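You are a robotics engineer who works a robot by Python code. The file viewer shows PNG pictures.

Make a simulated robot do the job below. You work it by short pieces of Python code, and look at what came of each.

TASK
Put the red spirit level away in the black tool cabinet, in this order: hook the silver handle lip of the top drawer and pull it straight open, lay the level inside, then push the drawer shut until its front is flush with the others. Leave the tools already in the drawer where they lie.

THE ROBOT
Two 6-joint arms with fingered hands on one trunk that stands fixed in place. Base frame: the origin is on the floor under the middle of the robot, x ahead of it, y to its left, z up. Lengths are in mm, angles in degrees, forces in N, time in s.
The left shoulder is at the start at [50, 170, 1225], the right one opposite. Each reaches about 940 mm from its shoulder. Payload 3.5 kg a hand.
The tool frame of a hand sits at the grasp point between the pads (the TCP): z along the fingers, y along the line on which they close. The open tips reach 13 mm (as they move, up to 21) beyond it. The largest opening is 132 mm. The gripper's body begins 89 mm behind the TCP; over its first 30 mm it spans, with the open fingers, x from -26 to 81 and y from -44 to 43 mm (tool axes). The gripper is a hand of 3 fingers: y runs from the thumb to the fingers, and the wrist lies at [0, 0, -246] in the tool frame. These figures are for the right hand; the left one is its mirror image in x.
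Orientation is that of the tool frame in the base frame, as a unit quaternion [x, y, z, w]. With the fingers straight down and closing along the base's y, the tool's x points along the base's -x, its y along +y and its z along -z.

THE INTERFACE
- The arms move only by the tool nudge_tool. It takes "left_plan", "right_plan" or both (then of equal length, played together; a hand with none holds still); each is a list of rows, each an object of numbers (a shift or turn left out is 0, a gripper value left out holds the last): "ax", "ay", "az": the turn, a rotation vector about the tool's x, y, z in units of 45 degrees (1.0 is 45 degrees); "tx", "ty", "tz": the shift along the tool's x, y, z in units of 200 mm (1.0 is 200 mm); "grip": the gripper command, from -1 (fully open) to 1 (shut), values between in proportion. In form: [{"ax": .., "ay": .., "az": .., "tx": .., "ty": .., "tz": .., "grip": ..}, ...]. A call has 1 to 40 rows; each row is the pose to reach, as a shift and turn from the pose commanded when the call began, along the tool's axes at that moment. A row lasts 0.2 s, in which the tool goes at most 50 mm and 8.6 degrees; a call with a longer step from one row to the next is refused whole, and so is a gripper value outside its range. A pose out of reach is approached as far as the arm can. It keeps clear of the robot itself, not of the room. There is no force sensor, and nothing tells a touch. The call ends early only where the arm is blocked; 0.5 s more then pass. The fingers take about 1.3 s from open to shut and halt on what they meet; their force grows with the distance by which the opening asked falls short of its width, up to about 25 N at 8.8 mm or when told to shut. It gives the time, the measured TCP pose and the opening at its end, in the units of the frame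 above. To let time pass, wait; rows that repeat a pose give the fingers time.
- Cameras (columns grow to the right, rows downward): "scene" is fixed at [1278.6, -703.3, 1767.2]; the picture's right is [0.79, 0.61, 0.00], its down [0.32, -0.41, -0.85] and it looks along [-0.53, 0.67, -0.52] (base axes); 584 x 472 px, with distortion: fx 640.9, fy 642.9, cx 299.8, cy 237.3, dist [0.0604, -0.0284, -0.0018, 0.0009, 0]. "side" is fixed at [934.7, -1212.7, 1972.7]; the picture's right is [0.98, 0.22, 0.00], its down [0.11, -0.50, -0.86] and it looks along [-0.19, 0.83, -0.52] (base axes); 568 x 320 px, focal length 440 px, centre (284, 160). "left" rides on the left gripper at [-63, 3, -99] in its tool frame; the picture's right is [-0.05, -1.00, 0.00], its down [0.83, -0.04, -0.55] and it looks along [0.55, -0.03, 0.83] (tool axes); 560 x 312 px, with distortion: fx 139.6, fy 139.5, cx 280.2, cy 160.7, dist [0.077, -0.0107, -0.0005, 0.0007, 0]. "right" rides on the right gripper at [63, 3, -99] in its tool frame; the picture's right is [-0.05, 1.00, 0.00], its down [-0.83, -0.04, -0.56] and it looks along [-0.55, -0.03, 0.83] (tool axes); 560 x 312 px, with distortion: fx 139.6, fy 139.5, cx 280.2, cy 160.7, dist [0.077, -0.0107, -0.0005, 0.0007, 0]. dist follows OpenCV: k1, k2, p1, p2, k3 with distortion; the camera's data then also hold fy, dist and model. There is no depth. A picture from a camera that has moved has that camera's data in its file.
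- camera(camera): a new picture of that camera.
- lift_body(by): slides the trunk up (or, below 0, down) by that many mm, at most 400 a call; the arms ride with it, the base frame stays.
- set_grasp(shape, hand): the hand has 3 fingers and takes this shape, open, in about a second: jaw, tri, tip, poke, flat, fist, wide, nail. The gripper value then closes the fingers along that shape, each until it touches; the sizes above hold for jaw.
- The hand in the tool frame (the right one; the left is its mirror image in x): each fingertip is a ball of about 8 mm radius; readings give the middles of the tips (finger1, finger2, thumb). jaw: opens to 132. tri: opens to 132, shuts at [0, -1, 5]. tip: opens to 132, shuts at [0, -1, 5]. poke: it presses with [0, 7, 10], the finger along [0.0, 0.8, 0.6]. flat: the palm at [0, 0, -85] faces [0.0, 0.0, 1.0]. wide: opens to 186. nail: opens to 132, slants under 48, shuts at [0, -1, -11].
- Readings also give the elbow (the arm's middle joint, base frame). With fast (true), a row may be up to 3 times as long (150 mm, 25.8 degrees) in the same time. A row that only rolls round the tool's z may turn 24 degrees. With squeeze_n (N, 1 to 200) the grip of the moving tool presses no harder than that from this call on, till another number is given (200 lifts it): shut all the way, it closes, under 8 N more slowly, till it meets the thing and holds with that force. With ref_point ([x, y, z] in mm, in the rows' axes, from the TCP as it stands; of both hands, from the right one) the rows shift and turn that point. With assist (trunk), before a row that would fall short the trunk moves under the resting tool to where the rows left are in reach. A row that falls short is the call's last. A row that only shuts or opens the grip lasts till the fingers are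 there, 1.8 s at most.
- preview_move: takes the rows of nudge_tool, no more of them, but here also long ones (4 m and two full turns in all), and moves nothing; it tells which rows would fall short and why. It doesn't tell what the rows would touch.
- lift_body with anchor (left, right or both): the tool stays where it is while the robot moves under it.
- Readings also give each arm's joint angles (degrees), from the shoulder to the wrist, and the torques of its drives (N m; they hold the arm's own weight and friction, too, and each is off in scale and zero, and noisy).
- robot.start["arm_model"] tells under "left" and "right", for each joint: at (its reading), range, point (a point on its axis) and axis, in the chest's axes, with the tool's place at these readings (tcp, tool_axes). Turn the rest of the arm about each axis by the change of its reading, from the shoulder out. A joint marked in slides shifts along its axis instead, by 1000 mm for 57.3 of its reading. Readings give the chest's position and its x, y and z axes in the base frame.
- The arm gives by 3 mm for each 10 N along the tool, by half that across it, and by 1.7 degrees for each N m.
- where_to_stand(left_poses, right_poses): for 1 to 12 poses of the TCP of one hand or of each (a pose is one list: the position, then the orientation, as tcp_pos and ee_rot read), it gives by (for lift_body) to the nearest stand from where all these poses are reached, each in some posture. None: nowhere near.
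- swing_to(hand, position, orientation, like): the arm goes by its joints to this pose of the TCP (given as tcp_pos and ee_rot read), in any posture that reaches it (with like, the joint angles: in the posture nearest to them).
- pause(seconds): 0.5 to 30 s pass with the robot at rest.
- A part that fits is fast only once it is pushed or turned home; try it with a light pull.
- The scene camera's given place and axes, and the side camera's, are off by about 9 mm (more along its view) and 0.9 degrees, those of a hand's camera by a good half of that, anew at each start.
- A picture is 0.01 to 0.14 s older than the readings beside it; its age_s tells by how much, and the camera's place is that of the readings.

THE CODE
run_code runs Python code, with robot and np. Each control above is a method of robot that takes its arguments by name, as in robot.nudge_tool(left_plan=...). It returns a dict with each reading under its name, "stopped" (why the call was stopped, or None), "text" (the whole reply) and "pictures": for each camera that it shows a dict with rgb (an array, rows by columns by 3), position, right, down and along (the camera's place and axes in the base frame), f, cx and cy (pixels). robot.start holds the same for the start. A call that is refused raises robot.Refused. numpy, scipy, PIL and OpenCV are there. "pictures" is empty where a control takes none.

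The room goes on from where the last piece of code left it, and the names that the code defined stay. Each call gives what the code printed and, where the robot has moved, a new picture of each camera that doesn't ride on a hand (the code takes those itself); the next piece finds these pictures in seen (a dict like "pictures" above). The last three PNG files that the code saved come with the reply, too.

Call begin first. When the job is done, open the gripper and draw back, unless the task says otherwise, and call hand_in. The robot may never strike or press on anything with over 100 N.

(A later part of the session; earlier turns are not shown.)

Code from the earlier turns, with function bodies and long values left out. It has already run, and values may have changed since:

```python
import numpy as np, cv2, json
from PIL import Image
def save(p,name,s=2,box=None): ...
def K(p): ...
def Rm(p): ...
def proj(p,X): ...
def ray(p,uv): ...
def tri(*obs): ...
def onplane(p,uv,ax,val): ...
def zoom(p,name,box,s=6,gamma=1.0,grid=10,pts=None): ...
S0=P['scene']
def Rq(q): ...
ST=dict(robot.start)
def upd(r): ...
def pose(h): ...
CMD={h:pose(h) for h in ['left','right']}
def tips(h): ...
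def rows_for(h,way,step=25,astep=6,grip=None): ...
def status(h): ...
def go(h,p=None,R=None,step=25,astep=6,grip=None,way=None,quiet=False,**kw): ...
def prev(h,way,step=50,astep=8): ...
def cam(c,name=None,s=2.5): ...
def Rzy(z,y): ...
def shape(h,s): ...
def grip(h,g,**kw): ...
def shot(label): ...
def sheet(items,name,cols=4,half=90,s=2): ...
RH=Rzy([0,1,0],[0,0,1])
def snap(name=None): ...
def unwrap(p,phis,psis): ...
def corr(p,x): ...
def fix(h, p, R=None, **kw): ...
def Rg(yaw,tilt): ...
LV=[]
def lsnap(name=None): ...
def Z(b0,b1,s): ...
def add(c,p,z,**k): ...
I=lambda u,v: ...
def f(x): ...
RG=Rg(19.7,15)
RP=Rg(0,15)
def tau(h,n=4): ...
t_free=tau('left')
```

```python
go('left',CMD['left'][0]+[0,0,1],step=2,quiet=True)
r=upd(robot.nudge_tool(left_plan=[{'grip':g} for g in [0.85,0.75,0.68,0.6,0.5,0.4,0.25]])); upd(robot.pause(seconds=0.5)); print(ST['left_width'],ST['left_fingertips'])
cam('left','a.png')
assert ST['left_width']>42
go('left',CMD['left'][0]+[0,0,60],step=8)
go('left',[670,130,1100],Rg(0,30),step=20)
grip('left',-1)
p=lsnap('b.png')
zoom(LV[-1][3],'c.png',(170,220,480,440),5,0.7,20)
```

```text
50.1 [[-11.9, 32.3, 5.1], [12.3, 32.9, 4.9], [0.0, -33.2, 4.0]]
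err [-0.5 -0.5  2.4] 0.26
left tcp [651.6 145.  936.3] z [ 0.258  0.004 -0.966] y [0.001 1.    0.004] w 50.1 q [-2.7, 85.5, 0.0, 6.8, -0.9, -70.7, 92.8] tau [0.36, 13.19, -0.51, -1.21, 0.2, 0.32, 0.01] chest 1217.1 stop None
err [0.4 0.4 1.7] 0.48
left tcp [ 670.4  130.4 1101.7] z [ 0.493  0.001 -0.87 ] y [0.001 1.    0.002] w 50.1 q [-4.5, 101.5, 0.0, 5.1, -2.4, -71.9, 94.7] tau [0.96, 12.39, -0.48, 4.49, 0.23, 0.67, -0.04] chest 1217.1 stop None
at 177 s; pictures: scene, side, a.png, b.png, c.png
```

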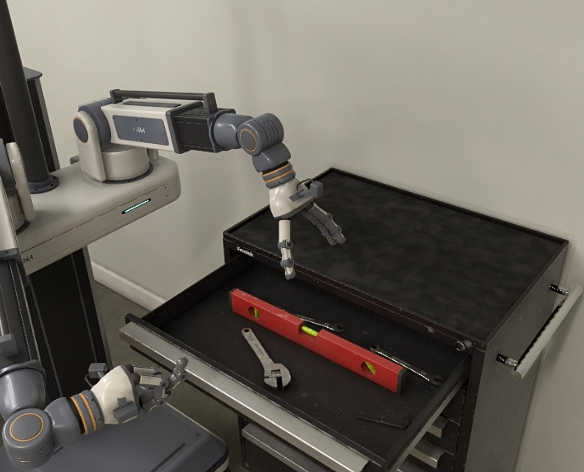

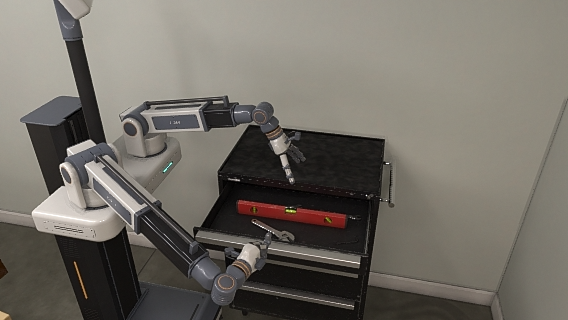

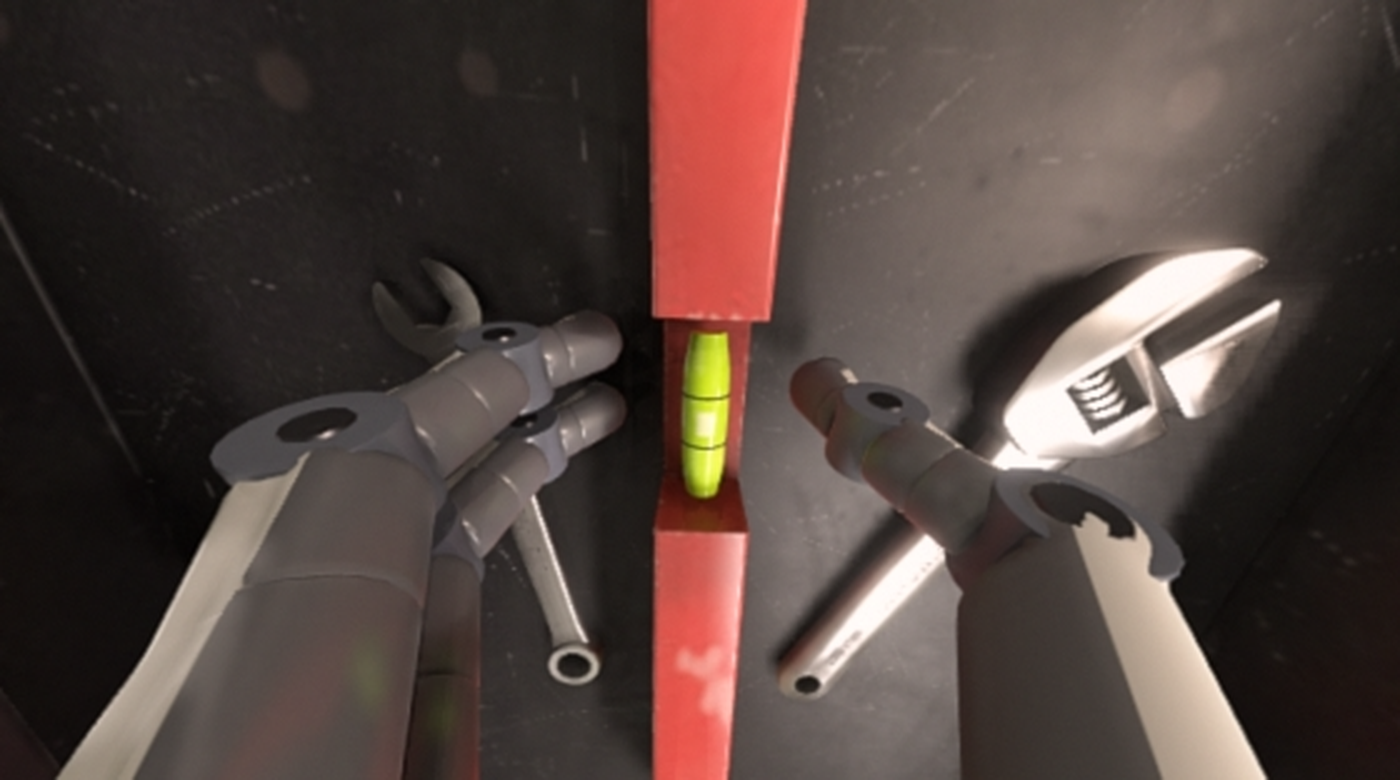

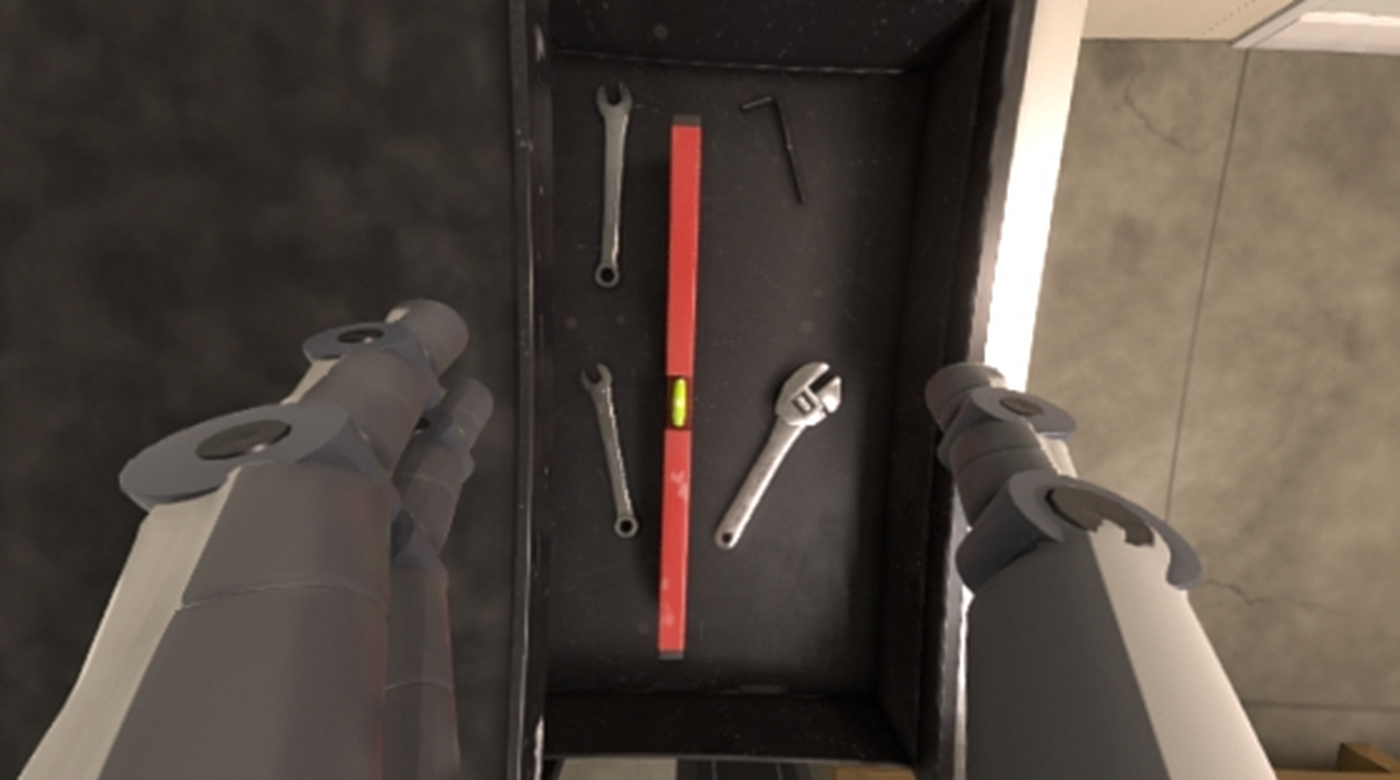

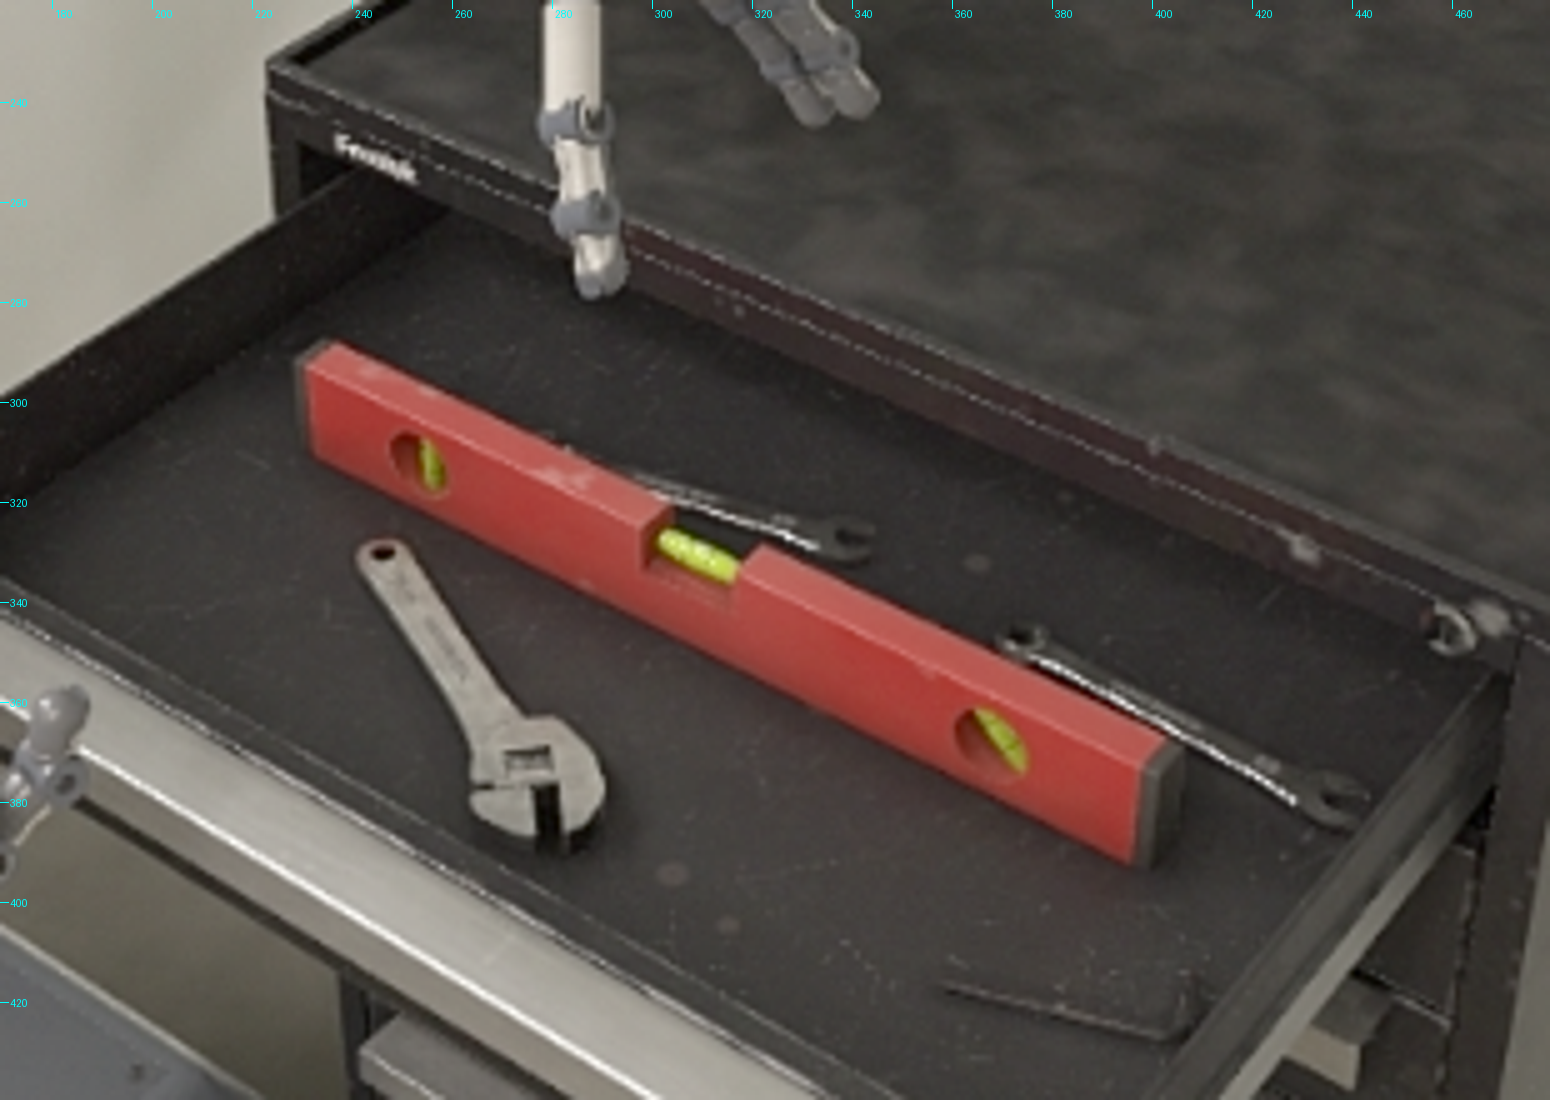

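```python
go('left',[650,220,1350],Rg(0,38),step=30)
r=upd(robot.lift_body(by=-175))
for h in CMD: CMD[h]=pose(h); status(h)
print(prev('right',[([652,-150,900],RH),([652,200,900],RH)]))
go('right',[652,-150,900],RH,step=10,astep=3)
fix('right',[652,-135,900],RH,step=4)
print(ST['right_fingertips'],tau('right'))
snap('a.png'); lsnap('b.png')
```

```text
err [-3.   0.1  2.5] 0.37
left tcp [ 647.   220.1 1352.5] z [ 0.612 -0.001 -0.791] y [0.004 1.    0.001] w 132.0 q [6.4, 126.5, 0.0, 7.8, 4.0, -88.9, 84.6] tau [0.18, 11.78, -0.54, 13.42, 0.2, 0.67, 0.0] chest 1217.0 stop None
left tcp [ 646.3  219.9 1178.1] z [ 0.612  0.001 -0.791] y [0.003 1.    0.003] w 132.0 q [6.4, 126.5, 0.0, 7.8, 3.9, -88.9, 84.6] tau [0.59, 10.85, -0.5, 13.0, 0.26, 0.79, -0.05] chest 1043.2 stop None
right tcp [ 653.3 -196.2  877. ] z [ 0.261  0.965 -0.005] y [-0.002  0.006  1.   ] w 0.1 q [26.0, 74.7, 0.0, 11.5, 86.8, -100.4, -105.9] tau [-1.22, 13.62, 0.23, -5.71, 0.87, -0.24, 0.07] chest 1043.2 stop None
every row is in reach
right fingertips at the last pose, as now bent (base frame): [[640.0, 123.0, 867.0], [664.0, 122.0, 867.0], [652.0, 195.0, 908.0]]
err [ 0.3 -0.2 -1. ] 0.2
right tcp [ 652.3 -150.2  899. ] z [-0.001  1.    -0.003] y [-0.001  0.003  1.   ] w 0.1 q [20.5, 77.5, 0.0, 13.6, 85.3, -110.1, -103.6] tau [-1.13, 14.87, -0.18, -4.52, 0.84, -0.24, 0.12] chest 1043.2 stop None
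err [-0.4  0.5 -0.3] 0.11
right tcp [ 651.3 -134.3  900.7] z [0.001 1.    0.   ] y [-0.001  0.     1.   ] w 0.1 q [19.2, 77.4, 0.0, 13.3, 85.6, -108.8, -103.5] tau [-0.85, 14.84, -0.02, -4.57, 0.96, -0.16, 0.09] chest 1043.2 stop None
[[11.5, -33.9, -77.1], [-11.6, -33.7, -78.9], [0.0, 7.7, -5.9]] [-1.320e+00  1.479e+01 -1.000e-02 -4.930e+00  9.200e-01 -2.300e-01
  9.000e-02]
at 187 s; pictures: scene, side, a.png, b.png
```

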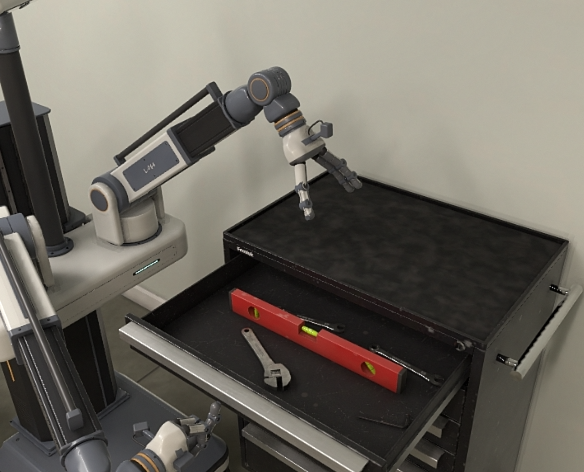

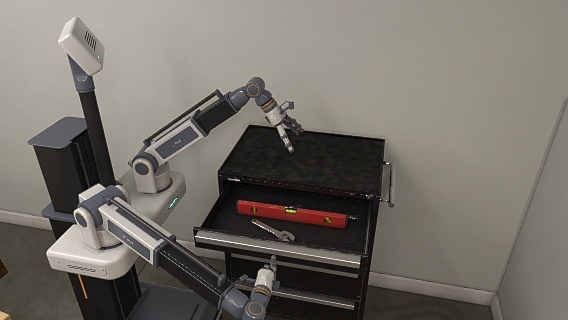

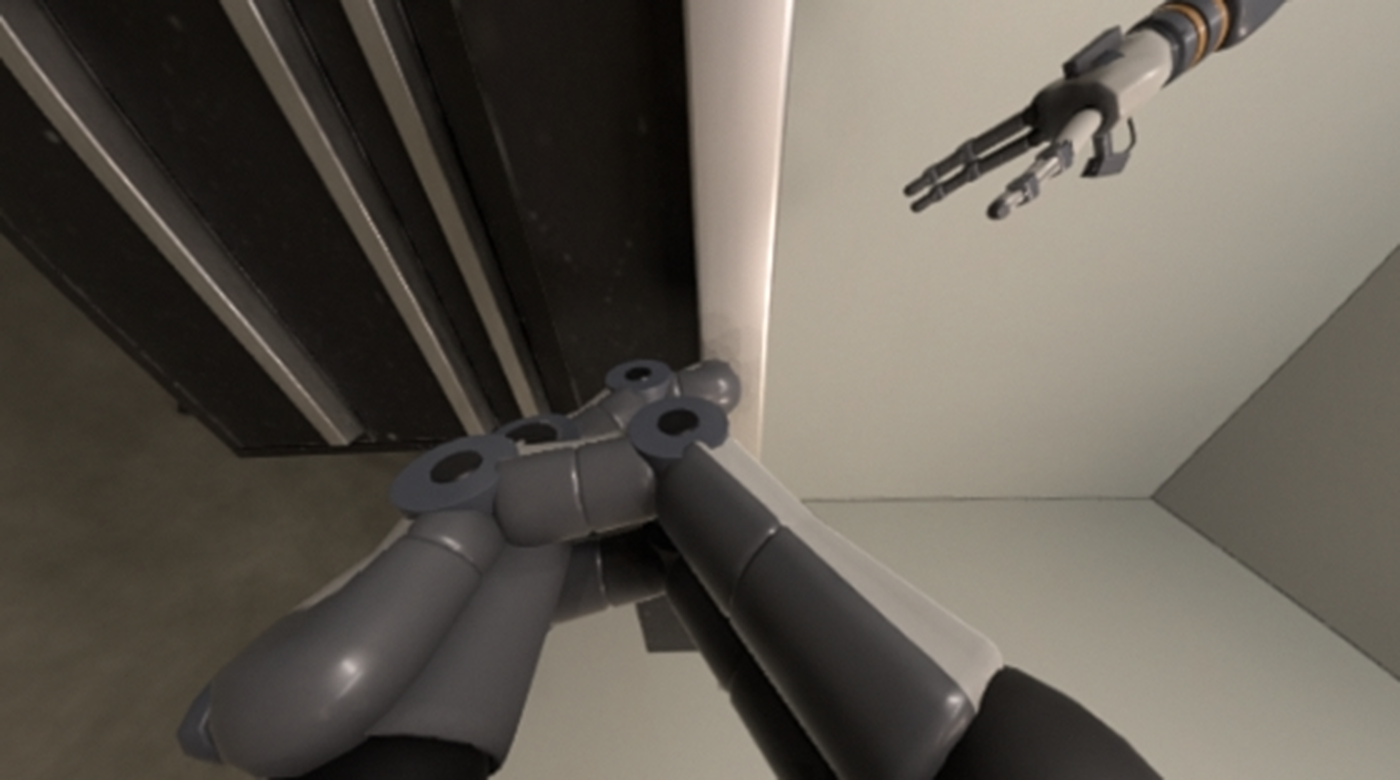

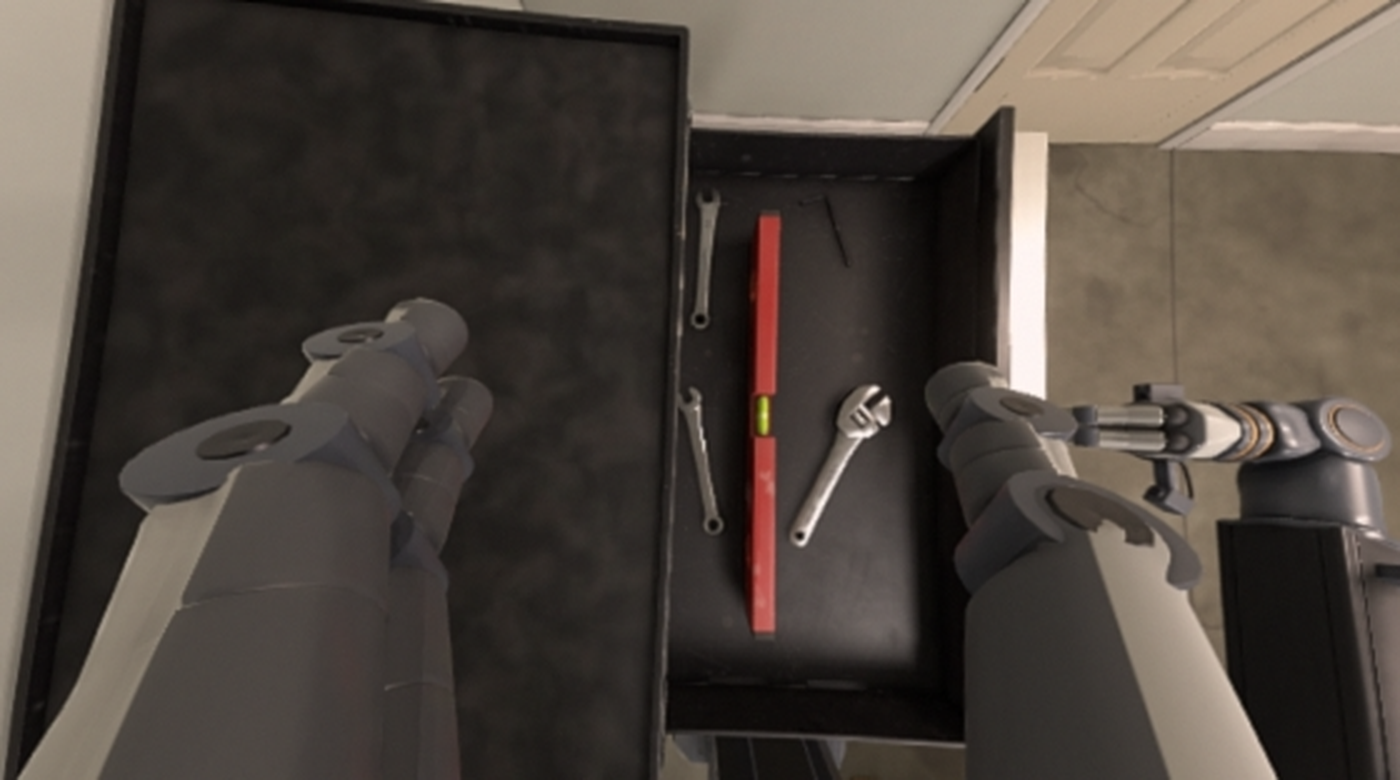

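```python
go('right',CMD['right'][0]+[0,0,3],step=3,quiet=True)
go('right',CMD['right'][0]+[0,24,0],step=2); print(ST['right_fingertips'][2])
for i in range(3):
    r=go('right',CMD['right'][0]+[0,40,0],step=4); print(ST['right_fingertips'][2])
    if ST['right_joint torques'][0]<-9 or r['stopped']: break
snap('a.png'); lsnap('b.png')
zoom(LV[-1][3],'c.png',(150,220,480,460),4,0.7,20)
```

```text
err [-0.6 -2.5 -0.5] 0.2
right tcp [ 651.1 -113.3  903.5] z [0.001 1.    0.003] y [-0.001 -0.003  1.   ] w 0.1 q [17.4, 77.6, 0.0, 12.8, 86.2, -106.9, -103.1] tau [-4.57, 13.96, 0.21, -8.08, 0.61, -0.62, 0.1] chest 1043.2 stop None
[-0.4, 8.2, -6.1]
err [ 0.5 -0.4 -0.6] 0.3
right tcp [652.2 -71.2 903.4] z [0.001 1.    0.003] y [-0.004 -0.003  1.   ] w 0.1 q [13.8, 77.3, 0.0, 12.3, 87.1, -103.4, -103.2] tau [-5.38, 14.0, -0.18, -5.95, 0.55, -0.07, 0.13] chest 1043.2 stop None
[0.2, 6.6, -4.7]
err [-1.4 -3.  -0.2] 0.2
right tcp [650.3 -33.8 903.8] z [0.001 1.    0.003] y [-0.001 -0.003  1.   ] w 0.1 q [10.3, 77.2, 0.0, 11.8, 87.8, -100.0, -103.1] tau [-5.25, 15.09, 0.01, -5.52, 1.41, -0.13, 0.1] chest 1043.2 stop None
[0.2, 6.6, -4.7]
err [-0.2 -1.8 -0.1] 0.3
right tcp [651.5   7.4 903.9] z [0.001 1.    0.003] y [-0.004 -0.003  1.   ] w 0.1 q [6.4, 77.0, 0.0, 11.5, 88.7, -96.2, -103.2] tau [-4.8, 13.83, 0.07, -4.53, 1.02, 0.13, 0.11] chest 1043.2 stop None
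[-0.2, 6.7, -6.7]
at 199 s; pictures: scene, side, a.png, b.png, c.png
```

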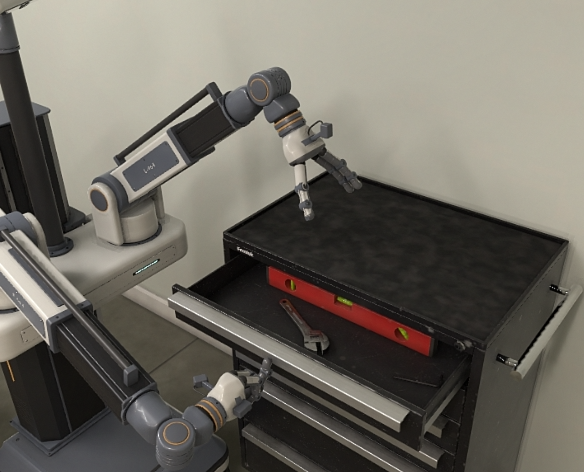

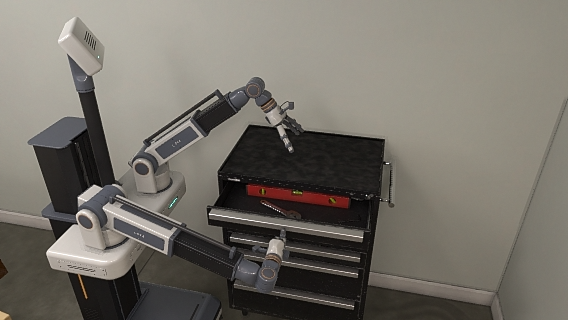

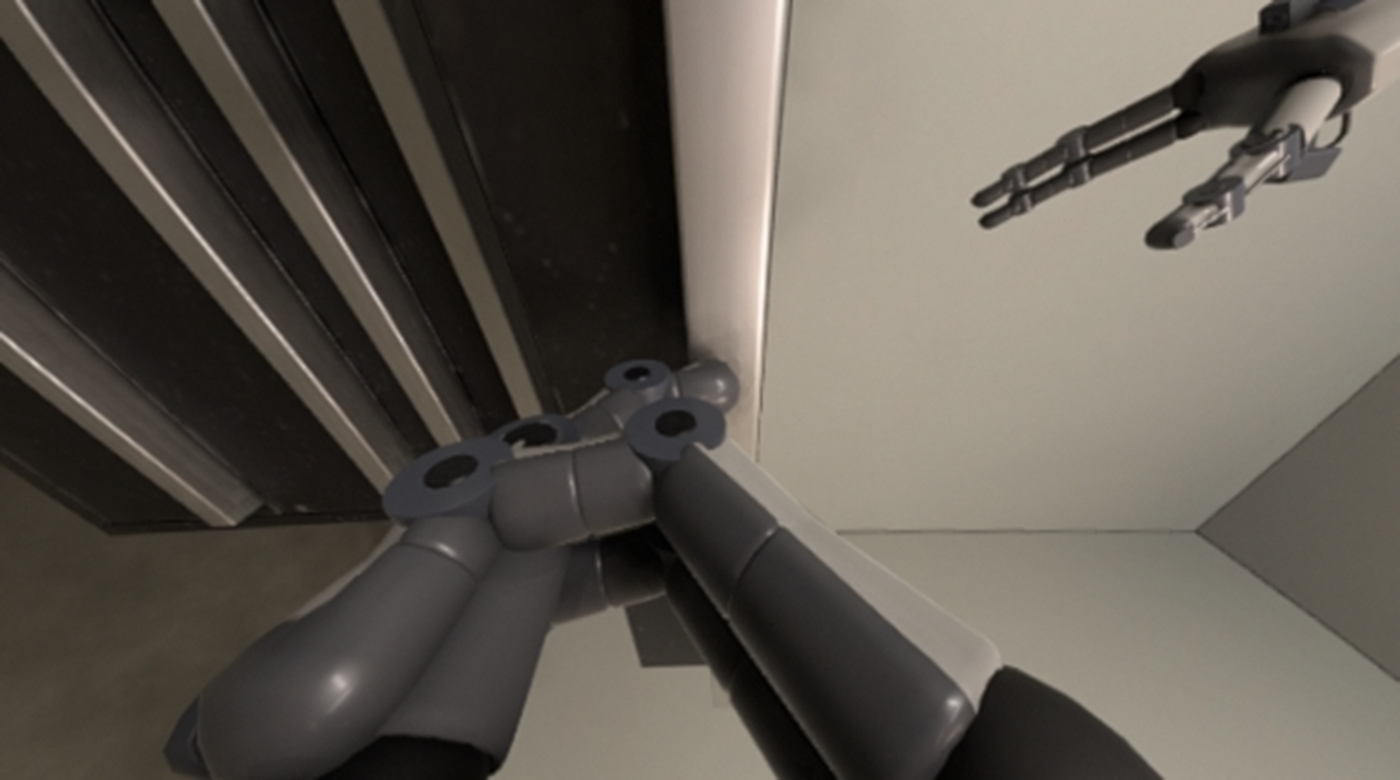

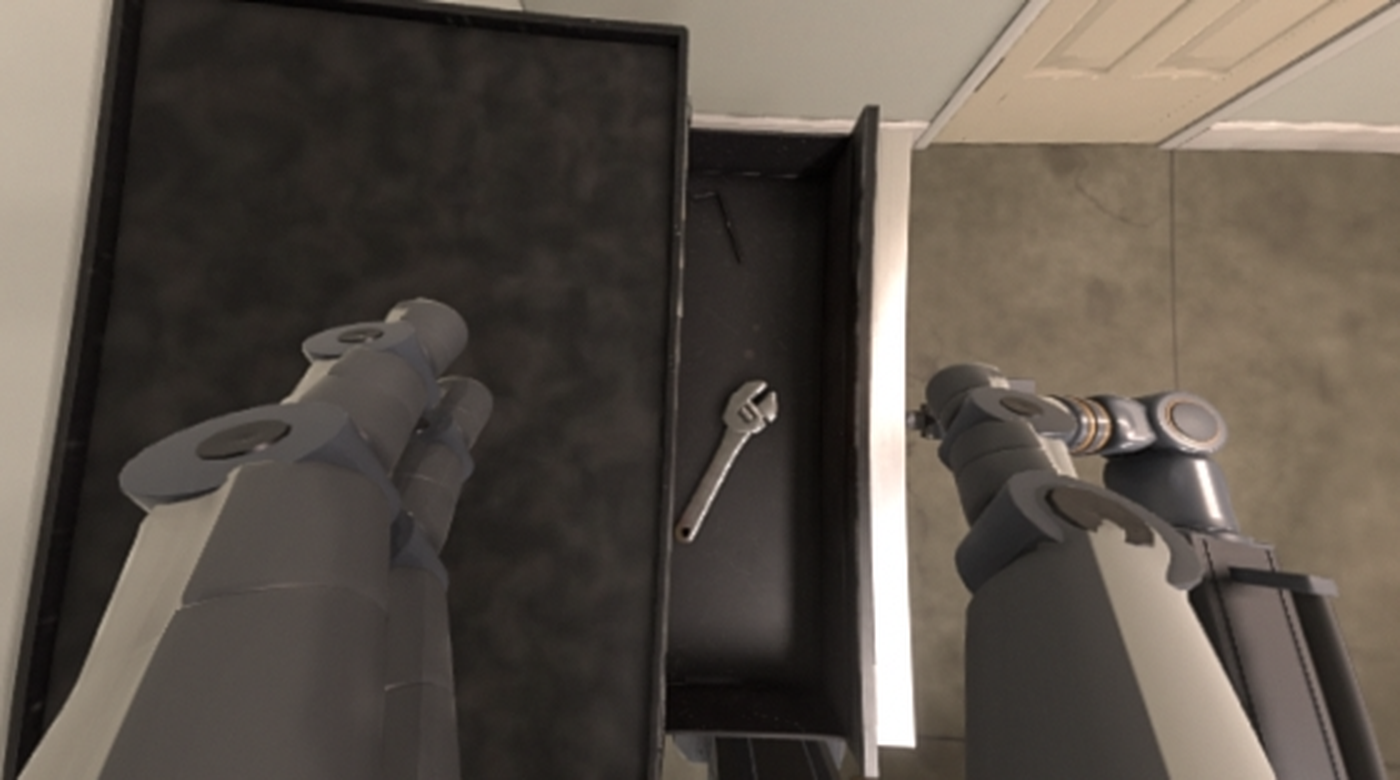

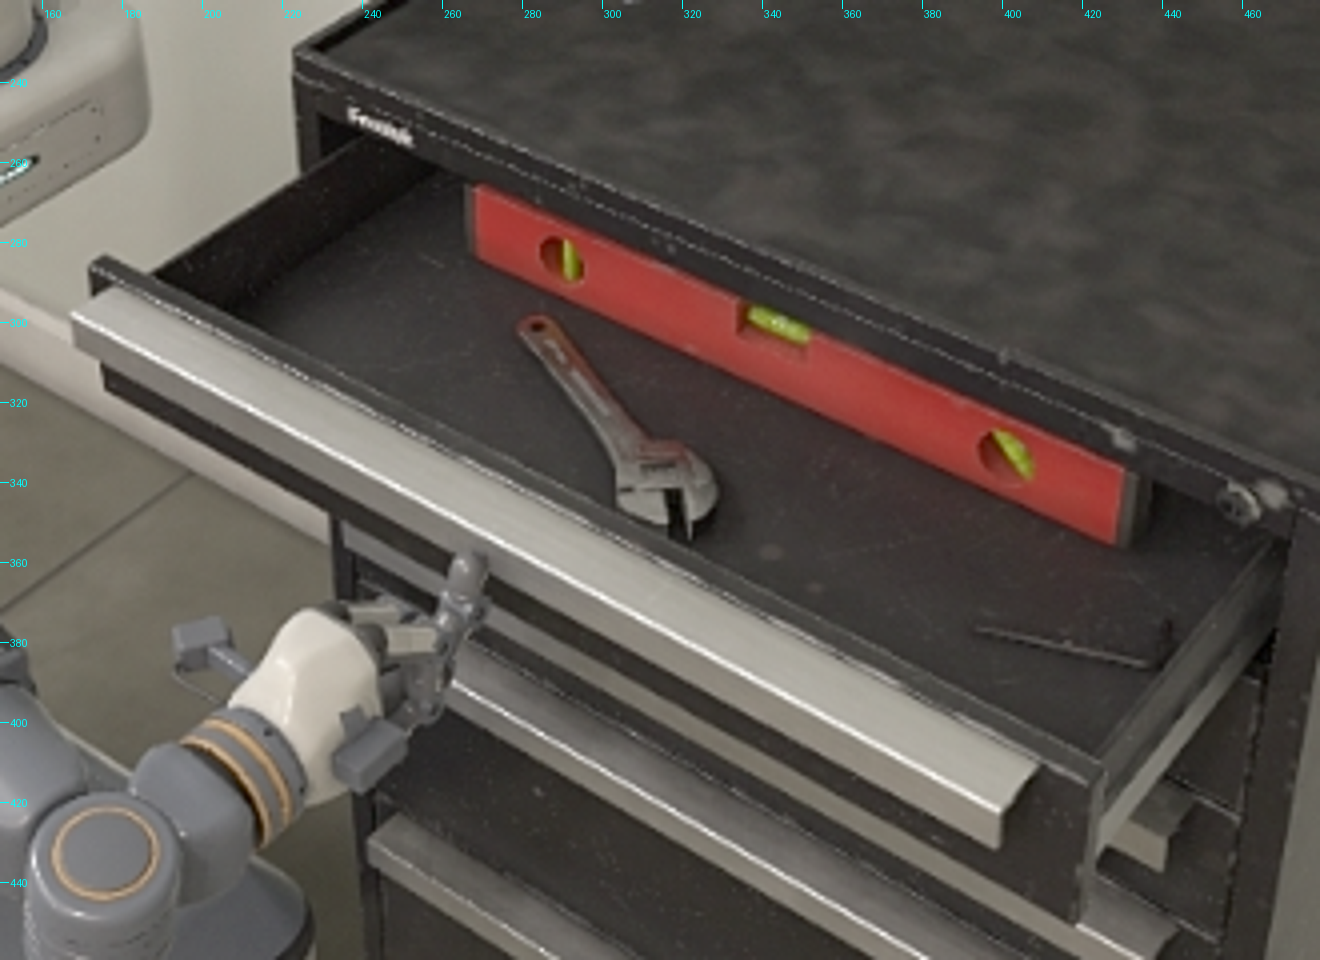

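```python
for i in range(4):
    r=go('right',CMD['right'][0]+[0,40,0],step=4); print(ST['right_fingertips'][2])
    if ST['right_joint torques'][0]<-9 or r['stopped']: raise SystemExit
for i in range(18):
    r=go('right',CMD['right'][0]+[0,2.5,0],step=1.3,quiet=True); t=tau('right',2)
    print(CMD['right'][0][1].round(1),ST['right_tcp_pos'],t[0],ST['right_fingertips'][2])
    if t[0]<-9.5 or r['stopped'] or CMD['right'][0][1]>209: break
snap('a.png'); lsnap('b.png')
zoom(LV[-1][3],'c.png',(210,220,500,460),5,0.7,20)
```

```text
err [ 1.8 -1.2 -0.3] 0.28
right tcp [653.5  48.  903.7] z [0.003 1.    0.003] y [-0.003 -0.003  1.   ] w 0.1 q [2.7, 77.0, 0.0, 11.3, 89.6, -92.6, -103.2] tau [-4.84, 13.34, 0.25, -5.99, 0.66, -0.26, 0.09] chest 1043.2 stop None
[-0.2, 6.7, -6.7]
err [ 0.8 -1.1  0.8] 0.28
right tcp [652.5  88.1 904.8] z [0.003 1.    0.003] y [-0.003 -0.003  1.   ] w 0.1 q [-1.2, 77.0, 0.0, 11.3, 90.5, -88.8, -103.2] tau [-4.74, 13.72, -0.01, -5.95, 0.7, -0.27, 0.09] chest 1043.2 stop None
[-0.2, 6.7, -6.7]
err [-0.3 -2.6  0.5] 0.28
right tcp [651.4 126.6 904.5] z [0.003 1.    0.003] y [-0.003 -0.003  1.   ] w 0.1 q [-4.8, 77.0, 0.0, 11.4, 91.3, -85.2, -103.2] tau [-4.79, 13.98, 0.16, -4.7, 0.98, -0.27, 0.05] chest 1043.2 stop None
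[-0.2, 6.7, -6.7]
err [ 0.3 -2.9  0.9] 0.24
right tcp [652.  166.3 904.9] z [0.003 1.    0.001] y [-0.003 -0.001  1.   ] w 0.1 q [-8.6, 77.2, 0.0, 11.6, 92.1, -81.5, -103.1] tau [-4.49, 15.39, -0.08, -4.62, 1.15, -0.08, 0.14] chest 1043.2 stop None
[-0.2, 6.7, -6.7]
171.7 [651.9, 170.5, 904.6] -5.17 [-0.2, 6.4, -5.6]
174.2 [651.2, 171.7, 904.1] -5.02 [0.0, 6.7, -5.9]
176.7 [651.0, 175.0, 904.3] -4.34 [0.0, 6.7, -5.9]
179.2 [650.8, 177.6, 903.5] -4.44 [0.0, 6.7, -5.9]
181.7 [652.1, 179.3, 904.5] -4.91 [0.0, 6.7, -5.9]
184.2 [651.8, 182.7, 903.8] -3.91 [0.0, 6.7, -5.9]
186.7 [651.2, 186.8, 906.1] -1.32 [-0.8, 7.6, -4.9]
189.2 [651.2, 190.5, 905.3] -1.25 [-0.8, 7.6, -4.9]
191.7 [652.7, 192.2, 906.0] -1.12 [-0.8, 7.6, -4.9]
194.2 [652.2, 194.7, 905.1] -1.04 [-0.8, 7.6, -4.9]
196.7 [651.6, 197.9, 906.2] -1.24 [-0.8, 7.6, -4.9]
199.2 [651.5, 200.6, 905.3] -1.28 [-0.8, 7.6, -4.9]
201.7 [651.5, 201.7, 905.1] -2.36 [0.0, 7.2, -5.7]
204.2 [652.1, 202.2, 905.9] -5.12 [0.0, 7.2, -5.7]
206.7 [652.1, 202.7, 905.8] -7.36 [0.0, 7.2, -5.7]
209.2 [651.2, 201.4, 905.9] -9.86 [0.2, 7.1, -6.1]
at 238 s; pictures: scene, side, a.png, b.png, c.png
```

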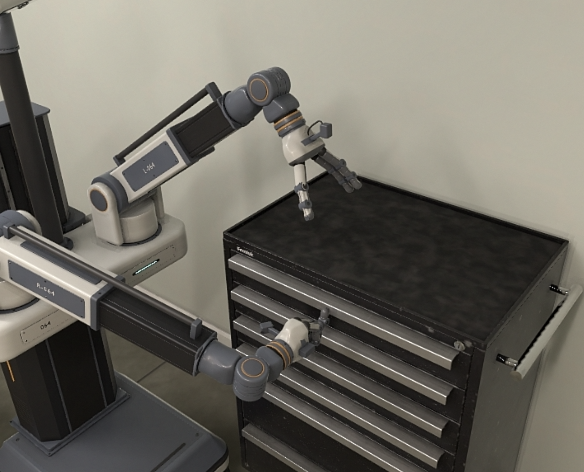

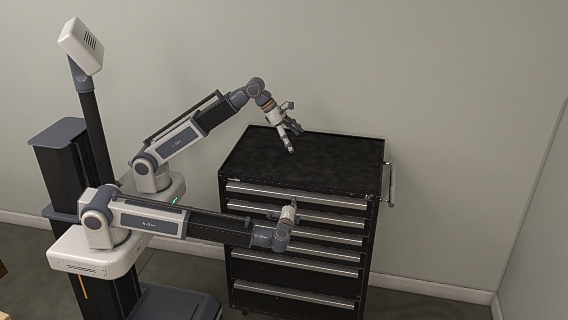

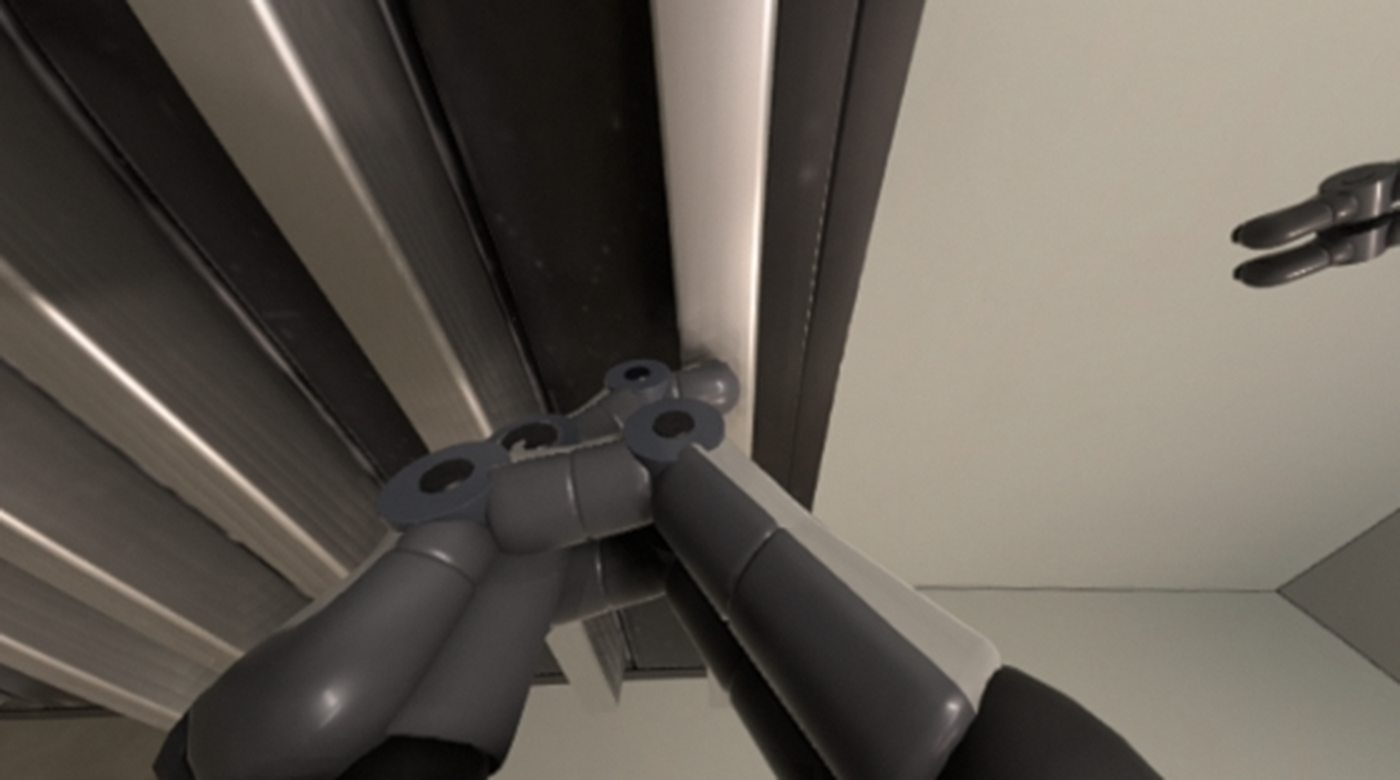

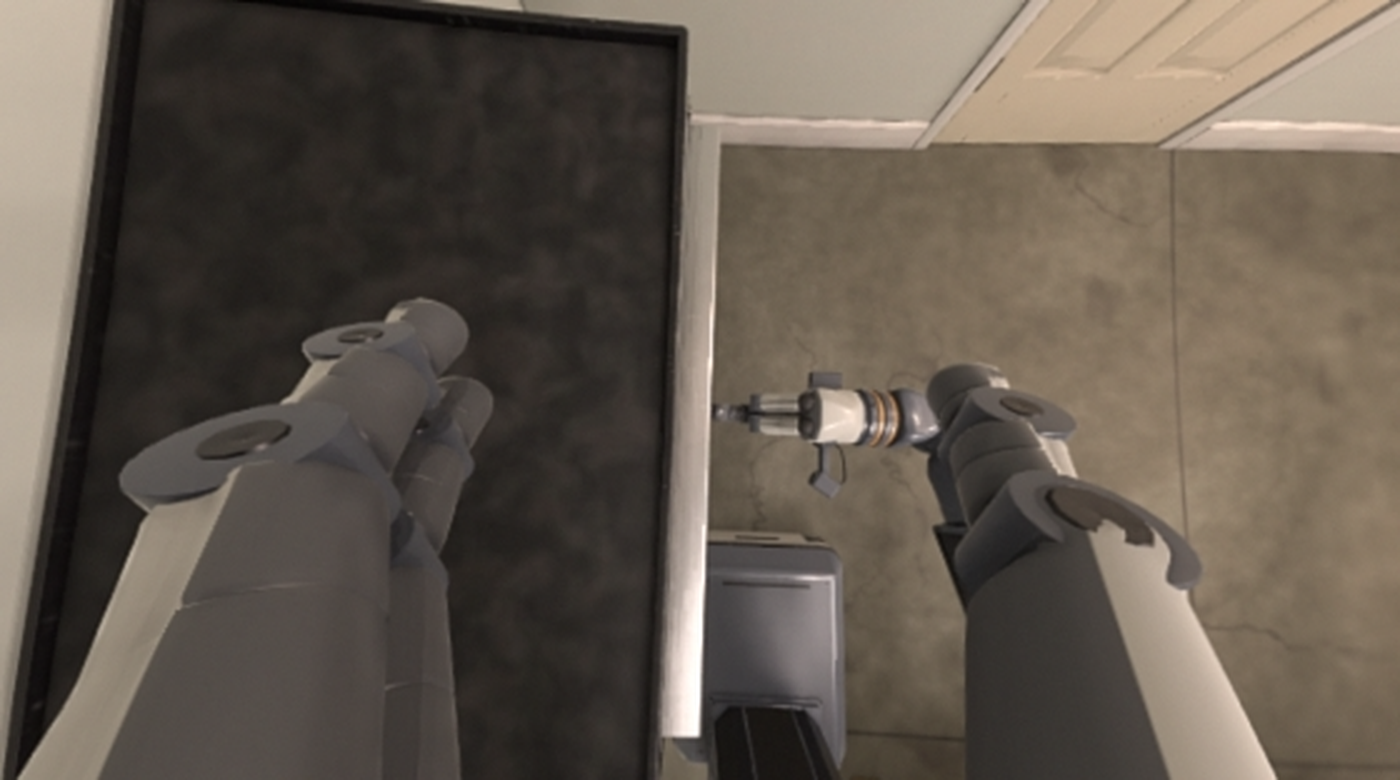

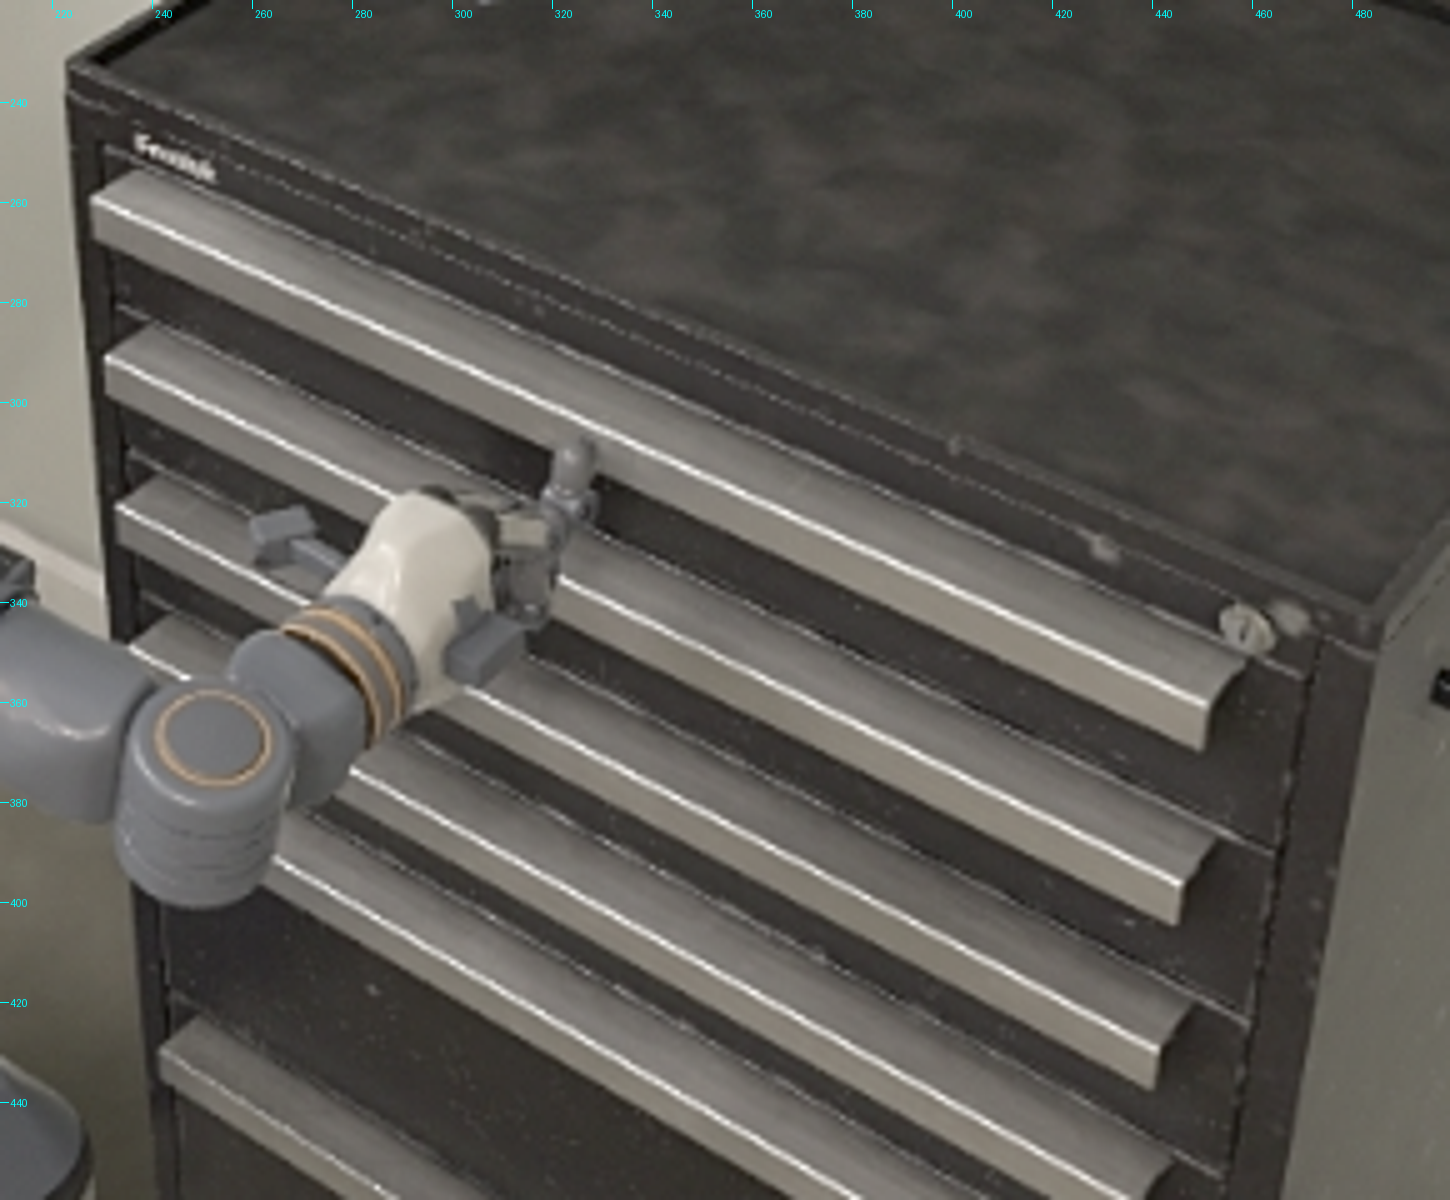

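```python
go('right',CMD['right'][0]+[0,-30,0],step=5)
go('right',[640,-30,1000],RH,step=20)
shape('right','jaw'); grip('right',-1)
r=upd(robot.lift_body(by=175))
for h in CMD: CMD[h]=pose(h); status(h)
upd(robot.pause(seconds=2))
S1=cam('scene');D1=cam('side')
from scipy.ndimage import map_coordinates
def ridge(p,u,v0):
    g=p['rgb'].astype(float).mean(2); out=[]
    for uu in range(u-6,u+7):
        vc=int(round(v0+(uu-u)*0.47)); col=g[vc-3:vc+4,uu]; w=np.clip(col-np.median(col)-10,0,None)
        out.append((w*np.arange(vc-3,vc+4)).sum()/max(w.sum(),1e-6))
    return round(np.mean(out),2)
for u,v in [(400,337),(430,351),(430,388)]: print(u,ridge(S0,u,v),ridge(S1,u,v))
print('px per mm',(proj(S0,[870,203,925])-proj(S0,[870,202,925])))
a=Image.fromarray(S0['rgb']).crop((360,290,500,440)).resize((700,750),Image.BICUBIC);b=Image.fromarray(S1['rgb']).crop((360,290,500,440)).resize((700,750),Image.BICUBIC)
im=Image.new('RGB',(1400,750));im.paste(a,(0,0));im.paste(b,(700,0));im.save('a.png')
```

```text
err [0.6 0.6 3.4] 0.08
right tcp [652.3 179.8 907.4] z [0.    1.    0.001] y [ 0.    -0.001  1.   ] w 0.1 q [-9.8, 77.4, 0.0, 11.7, 92.2, -80.4, -102.9] tau [-0.93, 15.02, -0.04, -4.83, 1.0, -0.36, 0.08] chest 1042.9 stop None
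err [-1.4  0.8 -0.1] 0.08
right tcp [638.6 -29.2 999.9] z [0.    1.    0.001] y [ 0.    -0.001  1.   ] w 0.1 q [10.2, 85.9, 0.0, 10.2, 89.4, -100.1, -94.3] tau [-1.04, 13.63, 0.11, -1.73, 0.96, -0.05, 0.04] chest 1042.9 stop None
left tcp [ 647.9  218.9 1351.2] z [ 0.612 -0.001 -0.791] y [0.004 1.    0.001] w 132.0 q [6.4, 126.4, 0.0, 7.8, 3.9, -88.8, 84.6] tau [0.56, 11.82, -0.47, 13.58, 0.27, 0.69, -0.04] chest 1217.1 stop None
right tcp [ 637.3  -27.6 1174.3] z [0.    1.    0.001] y [ 0.    -0.001  1.   ] w 58.1 q [10.1, 85.9, 0.0, 10.2, 89.4, -100.1, -94.4] tau [-1.41, 14.58, -0.05, -2.1, 1.08, -0.11, 0.1] chest 1217.1 stop None
400 337.39 337.39
430 351.13 351.13
430 388.68 388.67
px per mm [[ 0.24966844 -0.26845746]]
at 250 s; pictures: scene, side, a.png
```

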